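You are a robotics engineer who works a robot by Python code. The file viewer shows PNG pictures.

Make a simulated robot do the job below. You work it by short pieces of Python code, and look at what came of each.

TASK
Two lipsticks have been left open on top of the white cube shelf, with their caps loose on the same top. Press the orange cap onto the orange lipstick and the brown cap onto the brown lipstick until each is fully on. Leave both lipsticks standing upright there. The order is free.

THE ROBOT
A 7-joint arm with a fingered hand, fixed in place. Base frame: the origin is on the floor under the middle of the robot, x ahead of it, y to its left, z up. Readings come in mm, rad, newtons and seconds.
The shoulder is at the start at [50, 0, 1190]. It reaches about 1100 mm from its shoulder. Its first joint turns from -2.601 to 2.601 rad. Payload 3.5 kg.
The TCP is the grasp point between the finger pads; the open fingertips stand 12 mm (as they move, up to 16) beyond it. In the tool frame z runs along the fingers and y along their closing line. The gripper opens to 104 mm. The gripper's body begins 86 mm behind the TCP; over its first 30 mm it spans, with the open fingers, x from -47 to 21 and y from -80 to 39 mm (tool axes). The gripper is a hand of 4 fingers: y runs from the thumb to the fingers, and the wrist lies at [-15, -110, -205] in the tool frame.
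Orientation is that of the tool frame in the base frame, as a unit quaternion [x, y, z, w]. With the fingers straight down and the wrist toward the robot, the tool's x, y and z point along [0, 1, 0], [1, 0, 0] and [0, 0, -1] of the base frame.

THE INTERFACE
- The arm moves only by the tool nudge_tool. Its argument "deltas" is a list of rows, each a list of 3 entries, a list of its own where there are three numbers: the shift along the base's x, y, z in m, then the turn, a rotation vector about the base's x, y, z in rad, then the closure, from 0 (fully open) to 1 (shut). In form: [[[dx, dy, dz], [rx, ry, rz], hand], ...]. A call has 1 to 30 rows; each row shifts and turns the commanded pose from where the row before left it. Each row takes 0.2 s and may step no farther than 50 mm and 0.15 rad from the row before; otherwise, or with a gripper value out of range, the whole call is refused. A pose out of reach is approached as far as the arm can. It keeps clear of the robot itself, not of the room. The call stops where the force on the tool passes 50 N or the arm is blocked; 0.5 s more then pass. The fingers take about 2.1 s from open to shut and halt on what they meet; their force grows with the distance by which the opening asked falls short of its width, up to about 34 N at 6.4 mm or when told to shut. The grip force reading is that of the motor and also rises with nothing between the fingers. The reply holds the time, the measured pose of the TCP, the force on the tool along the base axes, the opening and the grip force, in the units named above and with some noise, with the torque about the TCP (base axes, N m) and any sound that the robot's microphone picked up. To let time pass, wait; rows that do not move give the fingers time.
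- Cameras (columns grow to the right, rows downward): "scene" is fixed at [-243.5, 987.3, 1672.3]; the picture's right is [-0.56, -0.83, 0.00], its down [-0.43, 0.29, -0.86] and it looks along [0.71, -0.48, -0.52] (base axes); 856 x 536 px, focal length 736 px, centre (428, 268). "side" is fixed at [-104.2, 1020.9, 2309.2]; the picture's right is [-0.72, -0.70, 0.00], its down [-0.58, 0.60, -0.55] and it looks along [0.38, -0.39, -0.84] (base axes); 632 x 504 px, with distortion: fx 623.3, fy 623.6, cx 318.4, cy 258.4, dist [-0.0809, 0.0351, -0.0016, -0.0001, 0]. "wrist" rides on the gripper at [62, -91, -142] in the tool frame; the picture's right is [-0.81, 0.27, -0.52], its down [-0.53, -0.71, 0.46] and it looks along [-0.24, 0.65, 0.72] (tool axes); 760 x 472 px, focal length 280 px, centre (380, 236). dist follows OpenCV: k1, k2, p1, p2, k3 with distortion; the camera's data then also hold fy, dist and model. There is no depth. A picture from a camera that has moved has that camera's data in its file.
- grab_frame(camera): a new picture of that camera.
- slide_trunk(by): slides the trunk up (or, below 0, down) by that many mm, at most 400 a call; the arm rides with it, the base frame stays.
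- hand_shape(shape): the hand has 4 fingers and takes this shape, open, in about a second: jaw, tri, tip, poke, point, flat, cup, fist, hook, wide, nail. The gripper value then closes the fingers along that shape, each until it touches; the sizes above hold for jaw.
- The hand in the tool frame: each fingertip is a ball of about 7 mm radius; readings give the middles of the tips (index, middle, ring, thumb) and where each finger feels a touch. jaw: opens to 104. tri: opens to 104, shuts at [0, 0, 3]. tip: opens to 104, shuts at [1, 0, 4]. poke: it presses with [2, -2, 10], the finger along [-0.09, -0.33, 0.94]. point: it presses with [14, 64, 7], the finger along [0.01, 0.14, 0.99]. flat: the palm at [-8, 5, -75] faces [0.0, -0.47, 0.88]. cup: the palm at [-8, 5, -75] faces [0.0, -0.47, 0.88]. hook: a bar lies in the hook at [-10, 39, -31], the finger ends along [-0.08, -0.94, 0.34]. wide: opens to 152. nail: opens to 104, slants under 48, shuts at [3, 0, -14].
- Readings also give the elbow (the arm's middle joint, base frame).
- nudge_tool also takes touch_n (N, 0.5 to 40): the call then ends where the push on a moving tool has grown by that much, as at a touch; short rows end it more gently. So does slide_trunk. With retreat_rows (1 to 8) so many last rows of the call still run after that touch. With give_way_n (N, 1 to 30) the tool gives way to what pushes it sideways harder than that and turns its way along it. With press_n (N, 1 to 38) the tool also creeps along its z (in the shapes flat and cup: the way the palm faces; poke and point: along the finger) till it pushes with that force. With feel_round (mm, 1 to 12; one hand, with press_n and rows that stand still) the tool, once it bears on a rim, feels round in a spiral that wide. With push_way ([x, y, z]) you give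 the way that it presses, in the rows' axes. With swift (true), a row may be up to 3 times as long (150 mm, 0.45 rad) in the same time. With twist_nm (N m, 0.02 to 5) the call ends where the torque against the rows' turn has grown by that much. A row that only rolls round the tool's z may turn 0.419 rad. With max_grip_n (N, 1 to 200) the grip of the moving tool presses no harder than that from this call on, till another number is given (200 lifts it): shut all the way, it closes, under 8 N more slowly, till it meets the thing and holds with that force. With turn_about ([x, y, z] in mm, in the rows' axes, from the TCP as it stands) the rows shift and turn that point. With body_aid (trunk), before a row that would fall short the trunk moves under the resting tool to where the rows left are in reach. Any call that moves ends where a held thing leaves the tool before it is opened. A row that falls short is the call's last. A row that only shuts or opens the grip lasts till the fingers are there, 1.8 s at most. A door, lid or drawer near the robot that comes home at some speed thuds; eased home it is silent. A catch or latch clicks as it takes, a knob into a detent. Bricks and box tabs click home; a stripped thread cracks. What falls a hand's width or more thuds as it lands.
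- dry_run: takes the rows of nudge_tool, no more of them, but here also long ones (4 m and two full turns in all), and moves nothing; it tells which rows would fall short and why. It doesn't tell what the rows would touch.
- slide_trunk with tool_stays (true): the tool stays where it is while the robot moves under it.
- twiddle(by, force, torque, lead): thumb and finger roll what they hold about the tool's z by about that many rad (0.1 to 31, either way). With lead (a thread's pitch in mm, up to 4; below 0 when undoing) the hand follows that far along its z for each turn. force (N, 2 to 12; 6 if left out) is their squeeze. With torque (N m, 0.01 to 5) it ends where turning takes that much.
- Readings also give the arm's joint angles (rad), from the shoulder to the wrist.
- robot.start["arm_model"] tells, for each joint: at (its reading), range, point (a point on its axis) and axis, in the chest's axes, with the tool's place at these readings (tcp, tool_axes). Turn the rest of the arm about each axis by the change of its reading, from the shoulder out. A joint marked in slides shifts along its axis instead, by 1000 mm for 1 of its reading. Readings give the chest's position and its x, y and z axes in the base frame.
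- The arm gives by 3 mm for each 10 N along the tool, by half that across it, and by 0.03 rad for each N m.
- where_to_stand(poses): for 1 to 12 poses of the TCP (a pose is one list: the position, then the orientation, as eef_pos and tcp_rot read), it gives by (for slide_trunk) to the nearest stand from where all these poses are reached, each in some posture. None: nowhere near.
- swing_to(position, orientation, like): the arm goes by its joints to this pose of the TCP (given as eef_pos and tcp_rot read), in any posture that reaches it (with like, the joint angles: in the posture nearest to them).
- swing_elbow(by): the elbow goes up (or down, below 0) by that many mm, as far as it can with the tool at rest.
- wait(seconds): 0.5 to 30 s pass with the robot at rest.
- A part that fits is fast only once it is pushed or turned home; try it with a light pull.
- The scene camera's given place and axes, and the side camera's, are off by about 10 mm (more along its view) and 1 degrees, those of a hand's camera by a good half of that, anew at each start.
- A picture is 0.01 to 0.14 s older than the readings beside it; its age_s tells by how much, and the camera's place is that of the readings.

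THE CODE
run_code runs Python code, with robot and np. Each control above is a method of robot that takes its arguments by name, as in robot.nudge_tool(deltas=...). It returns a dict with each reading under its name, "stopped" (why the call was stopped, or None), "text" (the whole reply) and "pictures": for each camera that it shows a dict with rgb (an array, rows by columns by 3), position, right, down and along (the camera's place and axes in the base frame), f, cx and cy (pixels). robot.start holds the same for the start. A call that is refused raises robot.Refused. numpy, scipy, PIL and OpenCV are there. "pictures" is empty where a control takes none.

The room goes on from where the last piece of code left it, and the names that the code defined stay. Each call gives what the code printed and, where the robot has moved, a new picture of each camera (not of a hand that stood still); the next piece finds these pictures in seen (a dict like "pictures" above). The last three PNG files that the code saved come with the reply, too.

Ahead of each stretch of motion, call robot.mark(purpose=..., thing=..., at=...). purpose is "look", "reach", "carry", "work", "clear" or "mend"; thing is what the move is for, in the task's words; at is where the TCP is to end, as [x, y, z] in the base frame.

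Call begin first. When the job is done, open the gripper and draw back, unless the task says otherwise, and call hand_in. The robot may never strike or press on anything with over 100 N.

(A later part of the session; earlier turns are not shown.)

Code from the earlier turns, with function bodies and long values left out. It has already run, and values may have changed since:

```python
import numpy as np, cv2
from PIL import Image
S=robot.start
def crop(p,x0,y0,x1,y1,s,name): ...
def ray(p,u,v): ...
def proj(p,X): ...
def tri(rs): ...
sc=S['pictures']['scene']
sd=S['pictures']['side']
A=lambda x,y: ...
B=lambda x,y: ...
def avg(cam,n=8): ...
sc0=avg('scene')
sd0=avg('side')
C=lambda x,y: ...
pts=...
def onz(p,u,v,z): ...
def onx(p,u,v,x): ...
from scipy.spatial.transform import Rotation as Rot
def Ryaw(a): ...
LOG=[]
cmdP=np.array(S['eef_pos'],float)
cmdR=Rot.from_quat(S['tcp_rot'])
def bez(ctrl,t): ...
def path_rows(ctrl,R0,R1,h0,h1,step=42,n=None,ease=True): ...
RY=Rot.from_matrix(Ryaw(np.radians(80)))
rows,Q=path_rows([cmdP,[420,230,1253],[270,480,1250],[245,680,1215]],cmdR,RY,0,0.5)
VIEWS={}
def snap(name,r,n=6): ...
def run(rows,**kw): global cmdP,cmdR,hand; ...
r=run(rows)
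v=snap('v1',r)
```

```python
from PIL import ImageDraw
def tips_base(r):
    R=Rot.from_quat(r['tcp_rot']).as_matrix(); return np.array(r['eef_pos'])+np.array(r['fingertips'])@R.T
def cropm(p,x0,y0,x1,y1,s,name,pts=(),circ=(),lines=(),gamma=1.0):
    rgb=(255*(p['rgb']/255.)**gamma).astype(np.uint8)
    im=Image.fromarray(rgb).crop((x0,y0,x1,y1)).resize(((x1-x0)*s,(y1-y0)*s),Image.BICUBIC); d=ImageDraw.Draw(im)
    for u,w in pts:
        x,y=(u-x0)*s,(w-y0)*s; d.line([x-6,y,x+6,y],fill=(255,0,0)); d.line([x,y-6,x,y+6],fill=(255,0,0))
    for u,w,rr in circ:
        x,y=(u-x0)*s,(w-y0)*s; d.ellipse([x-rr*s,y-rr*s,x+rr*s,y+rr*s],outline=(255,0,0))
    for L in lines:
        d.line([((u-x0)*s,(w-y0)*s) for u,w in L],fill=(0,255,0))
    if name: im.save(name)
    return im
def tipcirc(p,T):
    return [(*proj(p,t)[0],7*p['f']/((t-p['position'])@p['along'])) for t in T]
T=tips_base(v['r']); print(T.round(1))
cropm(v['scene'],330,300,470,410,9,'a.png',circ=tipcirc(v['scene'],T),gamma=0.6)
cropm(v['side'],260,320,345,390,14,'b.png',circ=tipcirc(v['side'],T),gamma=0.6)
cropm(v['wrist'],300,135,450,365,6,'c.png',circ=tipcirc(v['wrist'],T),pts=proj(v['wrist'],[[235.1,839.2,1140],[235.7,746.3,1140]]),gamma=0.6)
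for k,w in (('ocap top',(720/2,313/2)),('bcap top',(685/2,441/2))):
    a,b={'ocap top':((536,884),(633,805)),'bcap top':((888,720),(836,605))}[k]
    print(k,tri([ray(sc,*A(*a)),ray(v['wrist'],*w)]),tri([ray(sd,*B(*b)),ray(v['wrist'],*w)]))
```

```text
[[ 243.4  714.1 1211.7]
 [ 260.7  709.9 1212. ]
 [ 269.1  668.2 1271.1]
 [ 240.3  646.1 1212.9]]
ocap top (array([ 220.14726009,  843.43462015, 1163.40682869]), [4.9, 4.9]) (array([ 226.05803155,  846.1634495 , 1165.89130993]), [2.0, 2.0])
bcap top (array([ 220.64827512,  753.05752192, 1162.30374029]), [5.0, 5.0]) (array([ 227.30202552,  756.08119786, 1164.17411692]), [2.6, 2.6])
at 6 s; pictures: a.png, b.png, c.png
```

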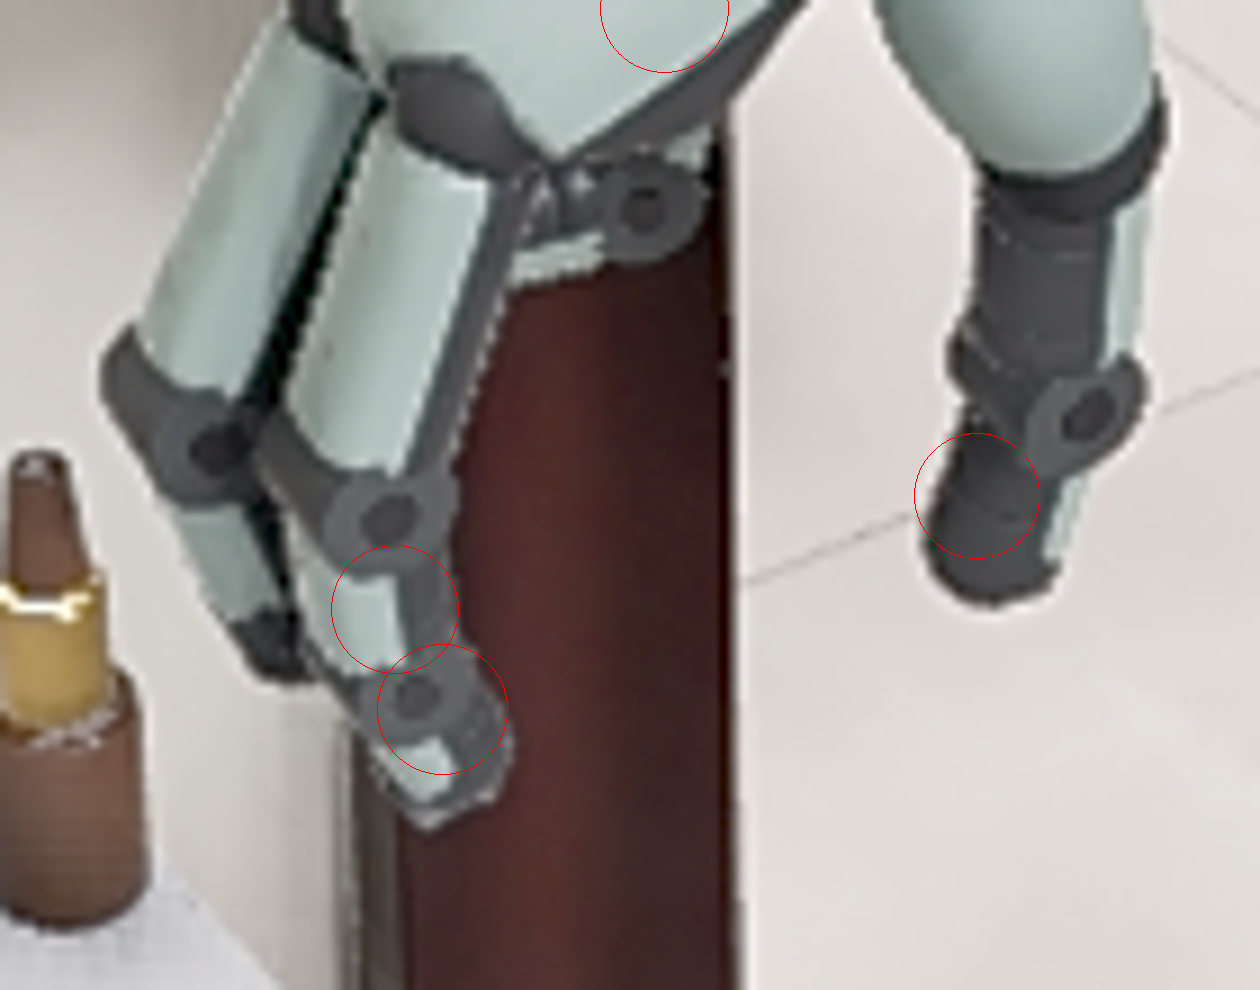

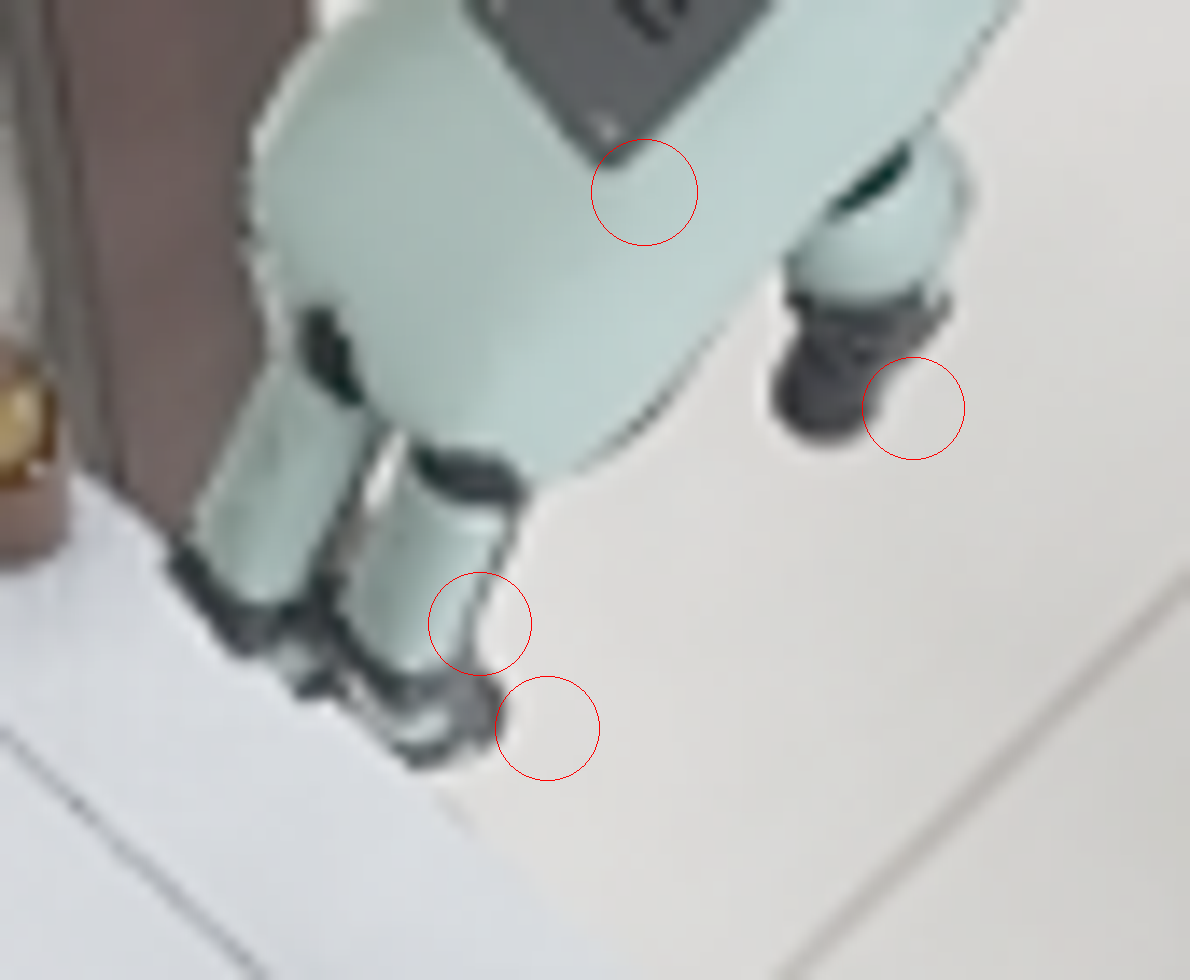

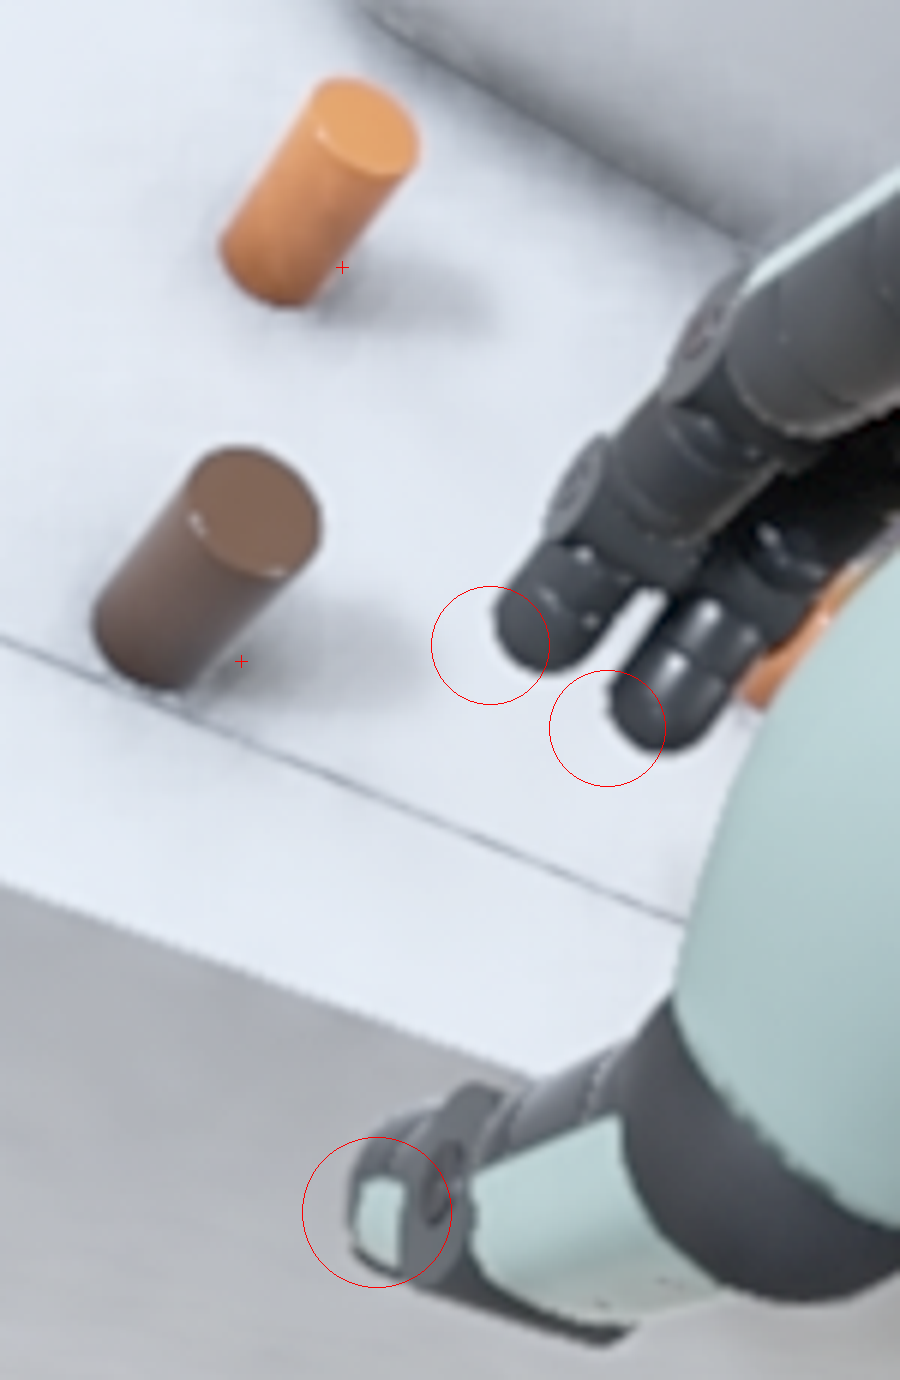

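```python
for i in range(4):
    f=robot.grab_frame(camera='wrist'); p=f['pictures']['wrist']; print([k for k in f.keys()],p['position'],p['along'],p['right'])
def grid(im,x0,y0,s,step):
    d=ImageDraw.Draw(im)
    for x in range((x0//step+1)*step,x0+im.width//s,step): d.line([(x-x0)*s,0,(x-x0)*s,8],fill=(255,0,0)); d.text(((x-x0)*s+2,8),str(x),fill=(255,0,0))
    for y in range((y0//step+1)*step,y0+im.height//s,step): d.line([0,(y-y0)*s,8,(y-y0)*s],fill=(255,0,0)); d.text((10,(y-y0)*s-4),str(y),fill=(255,0,0))
    return im
cropm(sd0,180,300,360,460,7,'a.png')
cropm(v['wrist'],170,30,560,400,3,'b.png')
cropm(sc0,0,0,856,536,2,'c.png')
```

```text
['stopped', 'text', 'taken', 'pictures'] [ 170.6  599.1 1357.7] [ 0.3503  0.5942 -0.7241] [0.8462 0.1309 0.5167]
['stopped', 'text', 'taken', 'pictures'] [ 170.6  599.1 1357.7] [ 0.3503  0.5942 -0.7241] [0.8462 0.1309 0.5167]
['stopped', 'text', 'taken', 'pictures'] [ 170.6  599.1 1357.7] [ 0.3503  0.5942 -0.7241] [0.8462 0.1309 0.5167]
['stopped', 'text', 'taken', 'pictures'] [ 170.6  599.1 1357.7] [ 0.3503  0.5942 -0.7241] [0.8462 0.1309 0.5167]
at 6 s; pictures: a.png, b.png, c.png
```

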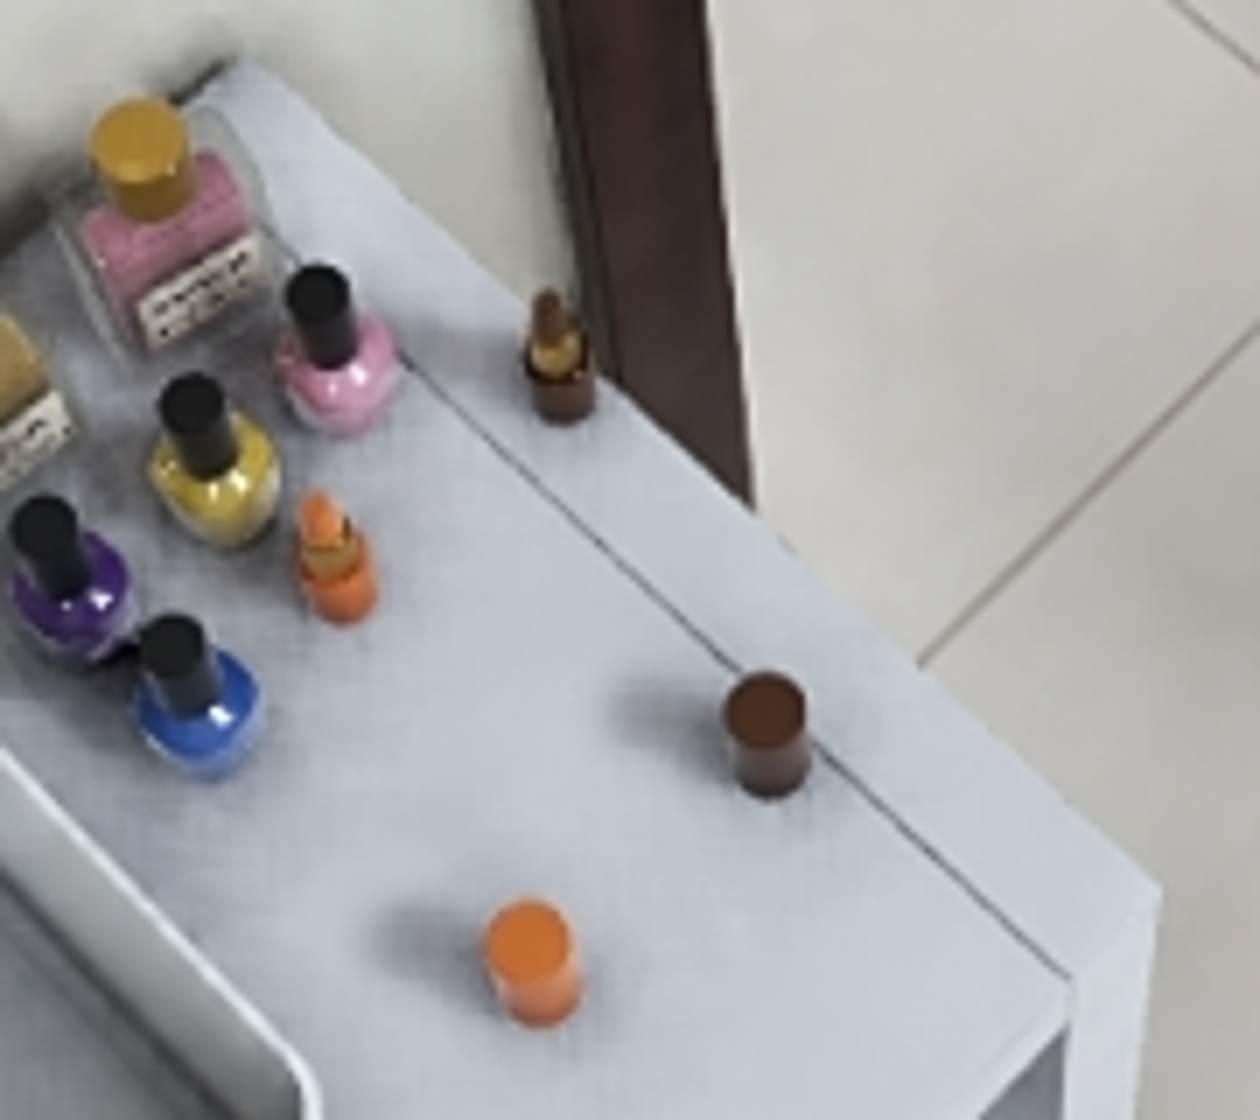

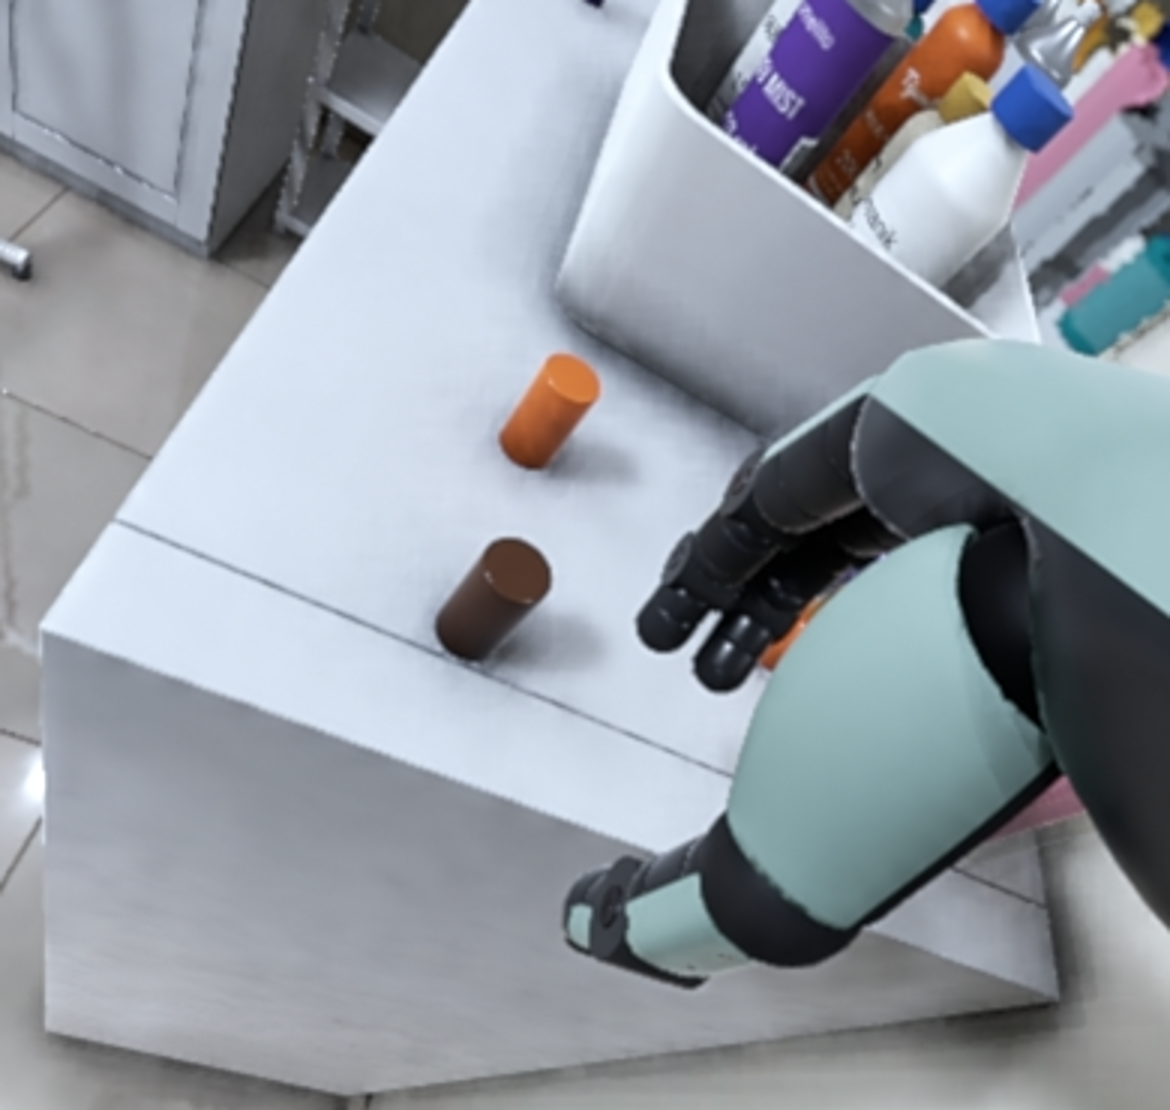

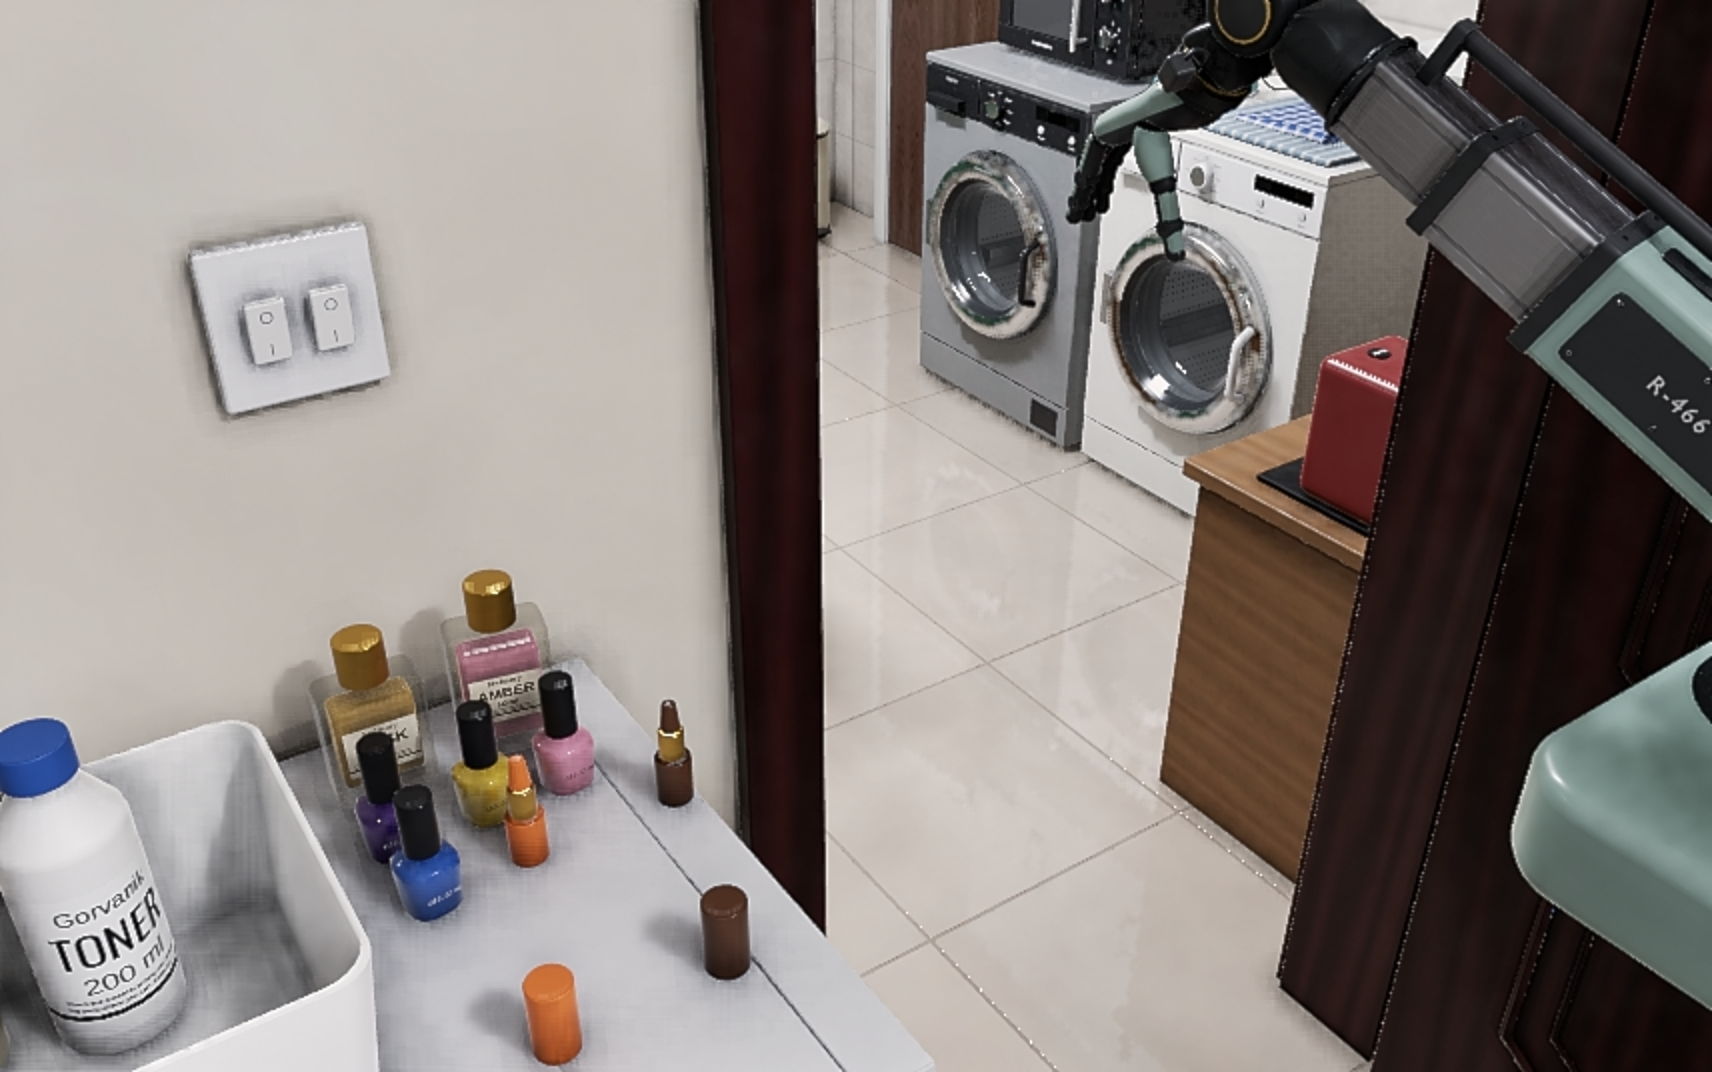

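```python
from scipy.optimize import least_squares
for uv in [(933/2,940/2),(988/2,662/2),(1183/2,810/2),(1025/2,483/2)]: print('sc',onz(sc,*uv,0).round())
for uv in [C(762,654),C(585,511),C(740,374),C(583,268),C(583,85)]: print('sd',onz(sd,*uv,0).round())
def corr(p,c):
    # c: 3 shift in camera axes (mm), 3 rotvec in camera axes
    M=np.stack([p['right'],p['down'],p['along']],1); U,_,Vt=np.linalg.svd(M); M=U@Vt
    q=dict(p); M2=M@Rot.from_rotvec(c[3:]).as_matrix()
    q['position']=np.array(p['position'])+M@c[:3]; q['right'],q['down'],q['along']=M2.T; return q
class Prob:
    def __init__(s): s.x0={}; s.f=[]
    def var(s,n,v): s.x0[n]=np.atleast_1d(np.array(v,float))
    def unpack(s,x):
        d={};i=0
        for n,v in s.x0.items(): d[n]=x[i:i+len(v)]; i+=len(v)
        return d
    def solve(s,loss='soft_l1'):
        x0=np.concatenate(list(s.x0.values()))
        def F(x):
            d=s.unpack(x); return np.concatenate([np.ravel(f(d)) for n,f in s.f])
        o=least_squares(F,x0,x_scale='jac',loss=loss,f_scale=2.0,max_nfev=60)
        d=s.unpack(o.x); cov=np.linalg.pinv(o.jac.T@o.jac,rcond=1e-15); s.cov=cov; s.sd=s.unpack(np.sqrt(np.diag(cov))); s.sol=d; return d
VIEWS['v0']={'r':{k:x for k,x in S.items() if k!='pictures'},'scene':sc0,'side':sd0,'wrist':S['pictures']['wrist']}
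def cam(d,view,c): return corr(VIEWS[view][c],d['c_'+c])
OBS=[] # (view,cam,name,(u,v),sigma)
for k,(a,b) in {'ocap top':((536,884),(633,805)),'bcap top':((888,720),(836,605)),'olip tip':((472,437),(453,430)),'blip tip':((776,325),(650,255)),
'pink top':((551,283),(452,250)),'yel top':((386,342),(345,342)),'blue top':((265,512),(328,550)),'purple top':((190,405),(217,447)),'amber top':((414,85),(299,118)),'musk top':((152,196),(122,273))}.items():
    OBS+=[('v0','scene',k,A(*a),0.6),('v0','side',k,B(*b),0.6)]
W=lambda x,y:(170+x/3,30+y/3); D=lambda x,y:(180+x/7,300+y/7)
OBS+=[('v1','wrist','ocap top',(300+366/6,135+126/6),.5),('v1','wrist','bcap top',(300+254/6,135+511/6),.5),
('v0','side','front',D(1162,890),.7),('v1','wrist','front',W(42,628),.7),('v0','side','seam',D(1072,980),.7),('v1','wrist','seam',W(114,519),.7),
('v0','scene','back',A(600,237),1),('v0','side','back',D(243,57),1),('v1','wrist','back',W(1058,998),1),('v1','wrist','frontfloor',W(47,1030),1),
('v0','scene','t1',(933/2,940/2),.7),('v0','side','t1',C(762,654),.7),('v0','scene','t2',(988/2,662/2),.7),('v0','side','t2',C(740,374),.7),
('v0','scene','toner',(17.5,371),1),('v0','side','toner',C(257,852),1)]
TIPOBS=[('v1','scene',3,(330+988/9,300+543/9),.7),('v1','scene',0,(330+452/9,300+757/9),1.2),('v1','side',3,(260+826/14,320+393/14),.7),('v1','side',0,(260+455/14,320+712/14),1.2),
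('v1','wrist',0,(300+552/6,135+615/6),.7),('v1','wrist',1,(300+667/6,135+695/6),.7),('v1','wrist',3,(300+422/6,135+1190/6),2.5),
('v0','scene',3,(520+540/8,20+848/8),1),('v0','side',3,(320+492/10,30+778/10),1),('v0','scene',0,(520+137/8,20+700/8),1),('v0','side',0,(320+116/10,30+568/10),1)]
```

```text
sc [1009.   -3.    0.]
sc [1521. -518.    0.]
sc [1006. -525.    0.]
sc [ 2030. -1034.     0.]
sd [525.  -1.   0.]
sd [1040.    4.    0.]
sd [1053. -530.    0.]
sd [1573. -514.    0.]
sd [ 2096. -1028.     0.]
at 6 s; pictures: none, as the robot has not moved
```

```python
OBS=[o for o in OBS if o[2] not in('t1','t2')]
for k,a,b in (('t1',(933,940),(585,511)),('t2',(1183,810),(740,374)),('t3',(988,662),(583,268)),('t4',(1025,483),(583,85))):
    OBS+=[('v0','scene',k,C(*a),.8),('v0','side',k,C(*b),.8)]
def base_prob():
    P=Prob()
    for c,(sp,sa) in {'scene':([7,7,12],0.012),'side':([7,7,12],0.012),'wrist':([4,4,7],0.008)}.items():
        P.var('c_'+c,np.zeros(6)); P.f.append(('prior'+c,lambda d,c=c,sp=sp,sa=sa: d['c_'+c]/np.r_[sp,[sa]*3]))
    names=sorted(set(o[2] for o in OBS))
    for n in names:
        rs=[ray(VIEWS[o[0]][o[1]],*o[3]) for o in OBS if o[2]==n]
        P.var(n,tri(rs)[0] if len(rs)>1 else [131,703,0])
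    for vw,c,n,uv,s in OBS: P.f.append((f'{vw} {c} {n}',lambda d,vw=vw,c=c,n=n,uv=uv,s=s:(proj(cam(d,vw,c),d[n])[0]-uv)/s))
    for vw,c,i,uv,s in TIPOBS:
        X=tips_base(VIEWS[vw]['r'])[i]
        P.f.append((f'tip {vw} {c} {i}',lambda d,vw=vw,c=c,X=X,uv=uv,s=s:(proj(cam(d,vw,c),X)[0]-uv)/s))
    P.f.append(('floor',lambda d:np.array([d[k][2] for k in('t1','t2','t3','t4','frontfloor')])/2))
    P.f.append(('vert',lambda d:(d['front'][:2]-d['frontfloor'][:2])/1))
    P.f.append(('level',lambda d:np.array([d['front'][2]-d['back'][2],d['front'][2]-d['seam'][2],d['ocap top'][2]-d['bcap top'][2]])/0.5))
    return P
P=base_prob(); d=P.solve()
np.set_printoptions(suppress=True,linewidth=160)
for k in d: print(k,d[k].round(4 if k[:2]=='c_' else 1),P.sd[k].round(3 if k[:2]=='c_' else 1))
for n,f in P.f:
    e=f(d)
    if np.abs(e).max()>1.5: print('res',n,np.round(e,1))
```

```text
c_scene [-0.7461 -1.3374  4.6104  0.0038 -0.0008 -0.0064] [2.455 2.357 3.778 0.003 0.003 0.003]
c_side [ 2.1397  0.9008 -0.2953 -0.0014  0.0089  0.0053] [4.836 4.762 4.774 0.003 0.004 0.003]
c_wrist [-4.4526  2.629   3.2851 -0.0062 -0.0111 -0.0001] [0.767 0.807 1.637 0.004 0.003 0.003]
amber top [ 444.2  769.3 1229.4] [2.6 1.3 2.3]
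back [ 497.6  700.3 1119.1] [2.5 1.2 1.6]
bcap top [ 219.9  748.9 1162. ] [0.7 0.7 1. ]
blip tip [ 343.8  712.2 1186. ] [2.3 1.4 2.3]
blue top [ 341.   854.2 1190.3] [2.4 1.4 2.4]
front [ 116.3  700.9 1119.1] [1.2 1.1 1.6]
frontfloor [116.3 701.    0. ] [1.6 1.5 2. ]
musk top [ 448.7  842.9 1217.7] [2.8 1.4 2.5]
ocap top [ 220.2  839.  1161.8] [0.9 1.1 1. ]
olip tip [ 344.4  799.1 1186.5] [2.3 1.3 2.4]
pink top [ 390.9  756.5 1189.1] [2.5 1.3 2.4]
purple top [ 393.5  855.7 1189.1] [2.6 1.4 2.5]
seam [ 116.   738.1 1119.2] [1.2 1.2 1.6]
t1 [1020.   -12.7    0.2] [6.4 5.9 2. ]
t2 [1025.  -542.8   -0.2] [6.5 7.3 2. ]
t3 [1543.2 -532.2   -0.1] [8.4 7.7 2. ]
t4 [ 2060.3 -1051.1     0. ] [11.3 10.7  2. ]
toner [ 351.2  998.1 1281. ] [3.3 1.9 3. ]
yel top [ 392.   803.3 1188.1] [2.5 1.4 2.5]
at 6 s; pictures: none, as the robot has not moved
```

```python
robot.mark(purpose="reach",thing="brown cap",at=[219,748,1153])
rows,Q=path_rows([cmdP,[224,738,1212],[219,748,1205],[219,748,1153]],cmdR,cmdR,0.5,0.6,n=9)
print(Q.round(1))
r=run(rows); v=snap('v2',r)
T=tips_base(r)
cw=cam(d,'v2','wrist'); cs=cam(d,'v2','scene')
cropm(cw,310,140,490,360,6,'a.png',circ=tipcirc(cw,T),pts=proj(cw,[d['bcap top'],d['ocap top']]),gamma=0.6)
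cropm(cs,310,390,430,500,9,'b.png',circ=tipcirc(cs,T),gamma=0.6)
```

```text
[[ 245.   680.  1215. ]
 [ 243.1  685.3 1214.7]
 [ 239.2  695.9 1213.9]
 [ 233.6  710.9 1212.1]
 [ 228.1  725.6 1208.4]
 [ 223.2  738.2 1199.9]
 [ 220.3  745.1 1185.8]
 [ 219.2  747.5 1169.9]
 [ 219.   748.  1158.6]
 [ 219.   748.  1153. ]]
time: 8.3
eef_pos: [220.7, 747.2, 1154.3]
tcp_rot: [0.086, 0.996, 0.001, -0.001]
ft_force: [0.3, 0.2, 0.5]
torque: [-0.02, 0.01, 0.04]
grip_width: 41.1
grip_force: 0.0
shape: tri
fingertips: [[8.0, 26.8, 3.7], [-9.3, 28.1, 3.4], [-25.1, -6.4, -56.0], [0.2, -28.7, 2.6]]
joint angles: [-1.312, 1.826, 0.145, 0.133, 0.058, -1.18, -0.089]
elbow: [190.3, 543.6, 1334.7]
joints allow a turn about the tool's z of: [1.92, -1.047]
trunk travel left (down, up): [-675.0, 35.0]
chest position: [-0.3, 1.6, 1189.5]
chest axes: [[1.0, 0.0, 0.0008], [0.0, 1.0, -0.0014], [-0.0008, 0.0014, 1.0]]
cmd [ 219.  748. 1153.]
at 8 s; pictures: scene, wrist, side, a.png, b.png
```

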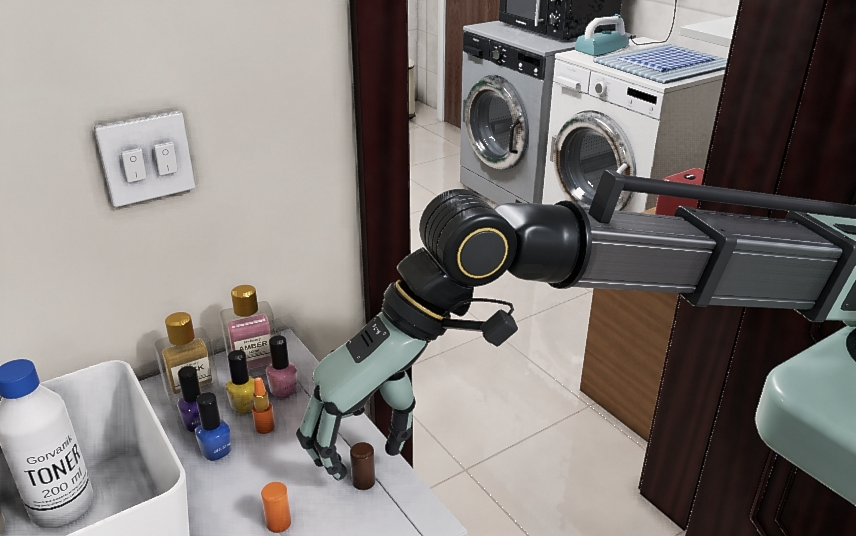

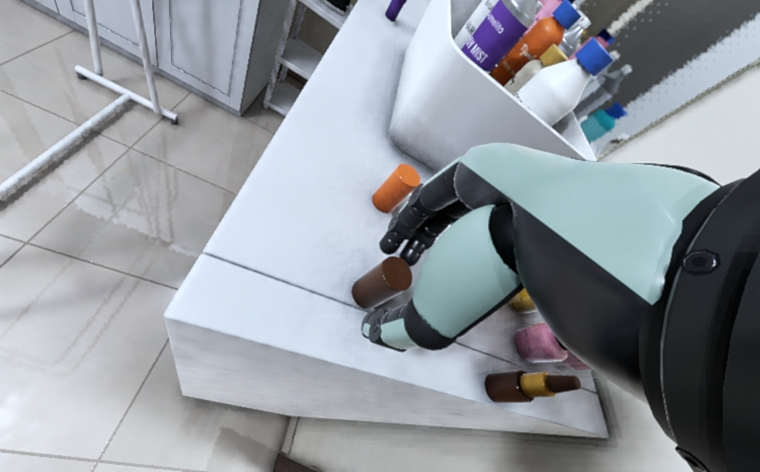

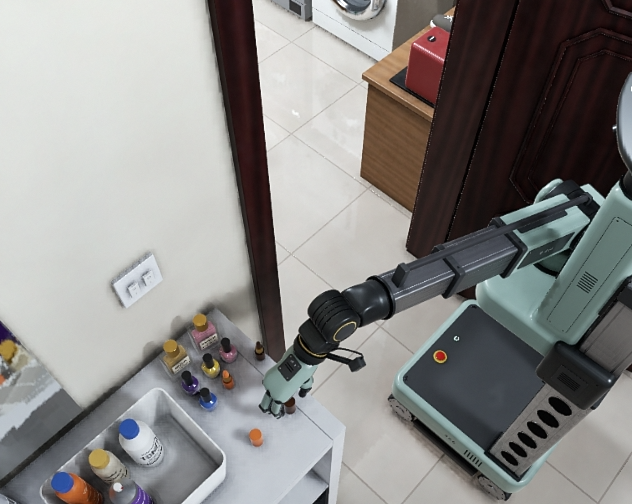

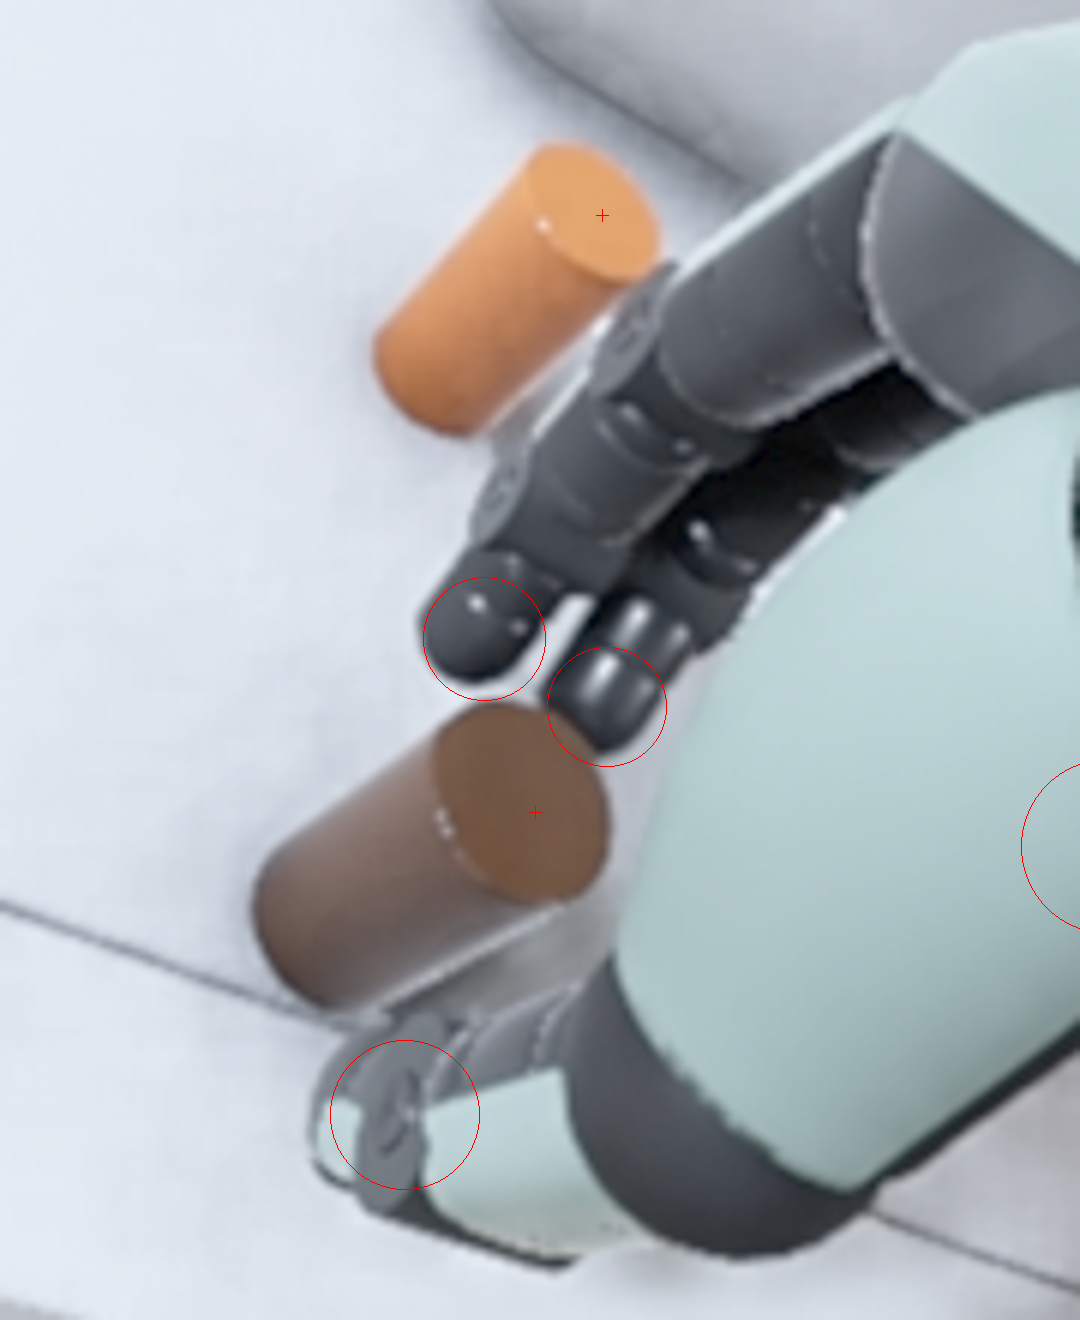

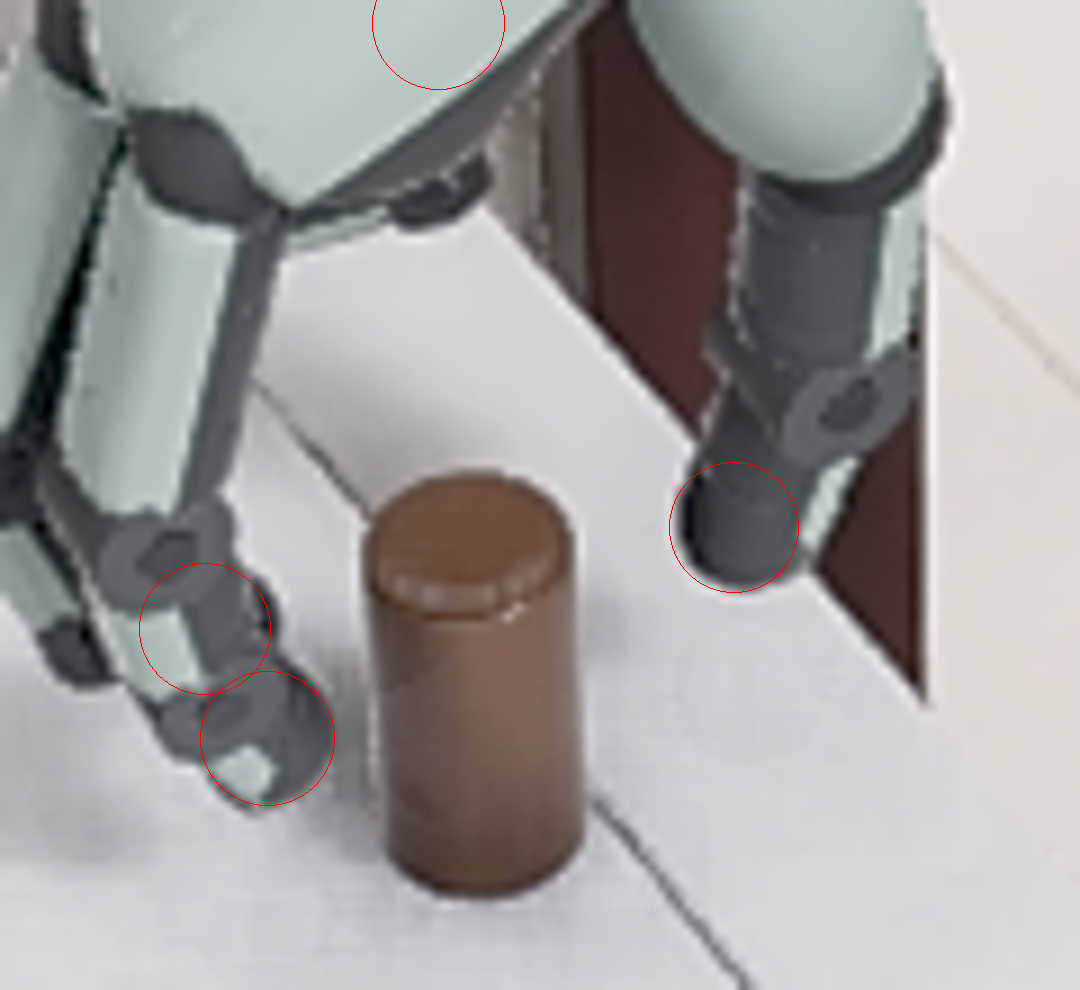

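```python
from scipy.ndimage import map_coordinates, gaussian_filter
def frame(ax):
    ax=ax/np.linalg.norm(ax); e1=np.cross([0,1.,0],ax); e1/=np.linalg.norm(e1); return e1,np.cross(ax,e1),ax
def contour(p,base,ax,spec):
    """spec: list of ('side',sign,r0,h0,r1,h1,t0,t1,n) or ('arc',r,h,a0,a1,n) (angles deg from the direction to camera). returns uv, outward normals"""
    e1,e2,ax=frame(np.array(ax,float)); w=p['position']-base; wh=w-ax*(w@ax); dist=np.linalg.norm(wh); f=wh/dist; g=np.cross(ax,f)
    X=[];T=[];Cc=[]
    for s in spec:
        if s[0]=='side':
            _,sg,r0,h0,r1,h1,t0,t1,n=s; k=(r1-r0)/(h1-h0); reff=r0+k*(w@ax-h0); a=np.arccos(np.clip(reff/dist,-1,1)); u=f*np.cos(a)+sg*g*np.sin(a)
            t=np.linspace(t0,t1,n)[:,None]; c=base+ax*(h0+t*(h1-h0)); X.append(c+u*(r0+t*(r1-r0))); T.append(np.tile(ax+k*u,(n,1))); Cc.append(c)
        else:
            _,r,h,a0,a1,n=s; a=np.radians(np.linspace(a0,a1,n))[:,None]; c=base+ax*h
            X.append(c+r*(f*np.cos(a)+g*np.sin(a))); T.append(-f*np.sin(a)+g*np.cos(a)); Cc.append(np.tile(c,(n,1)))
    X=np.vstack(X);T=np.vstack(T);Cc=np.vstack(Cc)
    uv=proj(p,X); t=proj(p,X+0.1*T)-uv; nrm=np.stack([t[:,1],-t[:,0]],1); nrm/=np.linalg.norm(nrm,axis=1)[:,None]
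    sg=np.sign(np.sum(nrm*(uv-proj(p,Cc)),1)); return uv,nrm*sg[:,None]
def edges(rgb,uv,nrm,rng=2.0):
    im=rgb.astype(float); s=np.arange(-rng-1,rng+1.001,0.125); out=[];wt=[]
    for q,n in zip(uv,nrm):
        tg=np.array([-n[1],n[0]]); prof=0
        for o in(-0.5,0,0.5):
            pts=q+o*tg+s[:,None]*n-0.5
            prof=prof+np.stack([map_coordinates(im[...,c],[pts[:,1],pts[:,0]],order=1) for c in range(3)],1)/3
        gq=np.linalg.norm(prof[12:]-prof[:-12],axis=1); ss=s[6:-6]
        i=np.argmax(gq*np.exp(-0.5*(ss/(rng*1.2))**2)); m=(np.abs(ss-ss[i])<=1.0); ww=np.clip(gq-0.6*gq[i],0,None)*m
        out.append(q+n*(ww@ss)/ww.sum()); wt.append(gq[i])
    return np.array(out),np.array(wt)
def capspec(d,parts):
    R,H=d['capRH']; sp=[]
    for k in parts:
        if k=='L': sp.append(('side',-1,R,0,R,H,.1,.9,10))
        elif k=='R': sp.append(('side',1,R,0,R,H,.1,.9,10))
        elif k=='B': sp.append(('arc',R-.3,.3,-70,70,9))
        elif k=='T': sp.append(('arc',R-.3,H-.3,110,250,9))
        elif k[0] in 'LR': sp.append(('side',-1 if k[0]=='L' else 1,R,0,R,H,k[1],k[2],max(3,int(12*(k[2]-k[1])))))
        elif k[0]=='B': sp.append(('arc',R-.3,.3,k[1],k[2],max(3,int((k[2]-k[1])/16))))
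        elif k[0]=='T': sp.append(('arc',R-.3,H-.3,k[1],k[2],max(3,int((k[2]-k[1])/16))))
    return sp
def lipspec(d,parts):
    Rb,Hb,Rs,Hs,r1,r2,Ht=d['lipdim']; sp=[]
    for k in parts:
        if k in('L','R'): sp.append(('side',-1 if k=='L' else 1,Rb,0,Rb,Hb,.12,.88,7))
        elif k=='B': sp.append(('arc',Rb-.3,.3,-70,70,9))
        elif k=='F': sp.append(('arc',Rs,Hb,-50,50,5))
        elif k in('SL','SR'): sp.append(('side',-1 if k=='SL' else 1,Rs,Hb,Rs,Hs,.5,.88,4))
        elif k in('CL','CR'): sp.append(('side',-1 if k=='CL' else 1,r1,Hs,r2,Ht,.35,.85,5))
        elif k=='T': sp.append(('arc',r2,Ht,140,220,3))
        elif k[0] in 'LR': sp.append(('side',-1 if k[0]=='L' else 1,Rb,0,Rb,Hb,k[1],k[2],max(3,int(9*(k[2]-k[1])))))
        elif k[0]=='B': sp.append(('arc',Rb-.3,.3,k[1],k[2],max(3,int((k[2]-k[1])/16))))
    return sp
UP=np.array([0,0,1.])
def objc(d,vw,c,obj,parts):
    p=cam2(d,vw,c)
    if obj.startswith('held'):
        h=d[obj]; return contour(p,h[:3],np.r_[h[3:5],1],capspec(d,parts))
    return contour(p,np.r_[d[obj],d['zt']],UP,(capspec if 'cap' in obj else lipspec)(d,parts))
def cam2(d,vw,c):
    p=cam(d,vw,c)
    if c=='wrist' and 'e_'+vw in d:
        e=d['e_'+vw]; R=Rot.from_rotvec(e[3:]).as_matrix(); t=np.array(VIEWS[vw]['r']['eef_pos'])
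        p['position']=t+e[:3]+R@(p['position']-t)
        for k in('right','down','along'): p[k]=R@p[k]
    return p
d.update(bcap=d['bcap top'][:2],ocap=d['ocap top'][:2],blip=d['blip tip'][:2],olip=d['olip tip'][:2],zt=np.array([1119.5]),capRH=np.array([11.,42.5]),lipdim=np.array([10,27,7,45,5.5,3.2,66.]))
full=['L','R','B','T']; lf=['L','R','B','F','SL','SR','CL','CR','T']
EOBS=[('v0','scene','bcap',full),('v0','scene','ocap',full),('v0','scene','blip',lf),('v0','scene','olip',['L','R','B','F','SR','CR']),
('v0','side','bcap',full),('v0','side','ocap',full),('v0','side','blip',['L','R','B']),('v0','side','olip',['L','R','B']),
('v1','wrist','bcap',full),('v1','wrist','ocap',full),('v2','wrist','bcap',['L','R','B',('T',110,160),('T',215,250)]),('v2','wrist','ocap',['L','R','B',('T',140,250)]),('v2','wrist','blip',['L','R','B','F','SL','SR','CL','CR'])]
def show(d,items,name,meas=None):
    tiles=[]
    for i,(vw,c,obj,parts) in enumerate(items):
        uv,n=objc(d,vw,c,obj,parts); ce=(uv.min(0)+uv.max(0))/2; h=int(np.ptp(uv,axis=0).max()/2+8); s=max(1,390//(2*h))
        x0,y0=int(ce[0]-h),int(ce[1]-h)
        im=cropm(VIEWS[vw][c],x0,y0,x0+2*h,y0+2*h,s,None,gamma=0.7); dr=ImageDraw.Draw(im)
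        for u,w in uv: dr.ellipse([(u-x0)*s-1.5,(w-y0)*s-1.5,(u-x0)*s+1.5,(w-y0)*s+1.5],fill=(0,255,0))
        if meas is not None:
            for u,w in meas[i]: dr.ellipse([(u-x0)*s-1,(w-y0)*s-1,(u-x0)*s+1,(w-y0)*s+1],fill=(255,0,255))
        dr.text((2,2),f'{vw} {c} {obj}',fill=(255,0,0)); tiles.append(im)
    nc=4; out=Image.new('RGB',(390*min(nc,len(tiles)),390*((len(tiles)+nc-1)//nc)))
    for i,t in enumerate(tiles): out.paste(t,(390*(i%nc),390*(i//nc)))
    out.save(name)
show(d,EOBS,'a.png')
cropm(v['wrist'],470,340,620,450,8,'b.png',gamma=0.7)
```

```text
at 8 s; pictures: a.png, b.png
```

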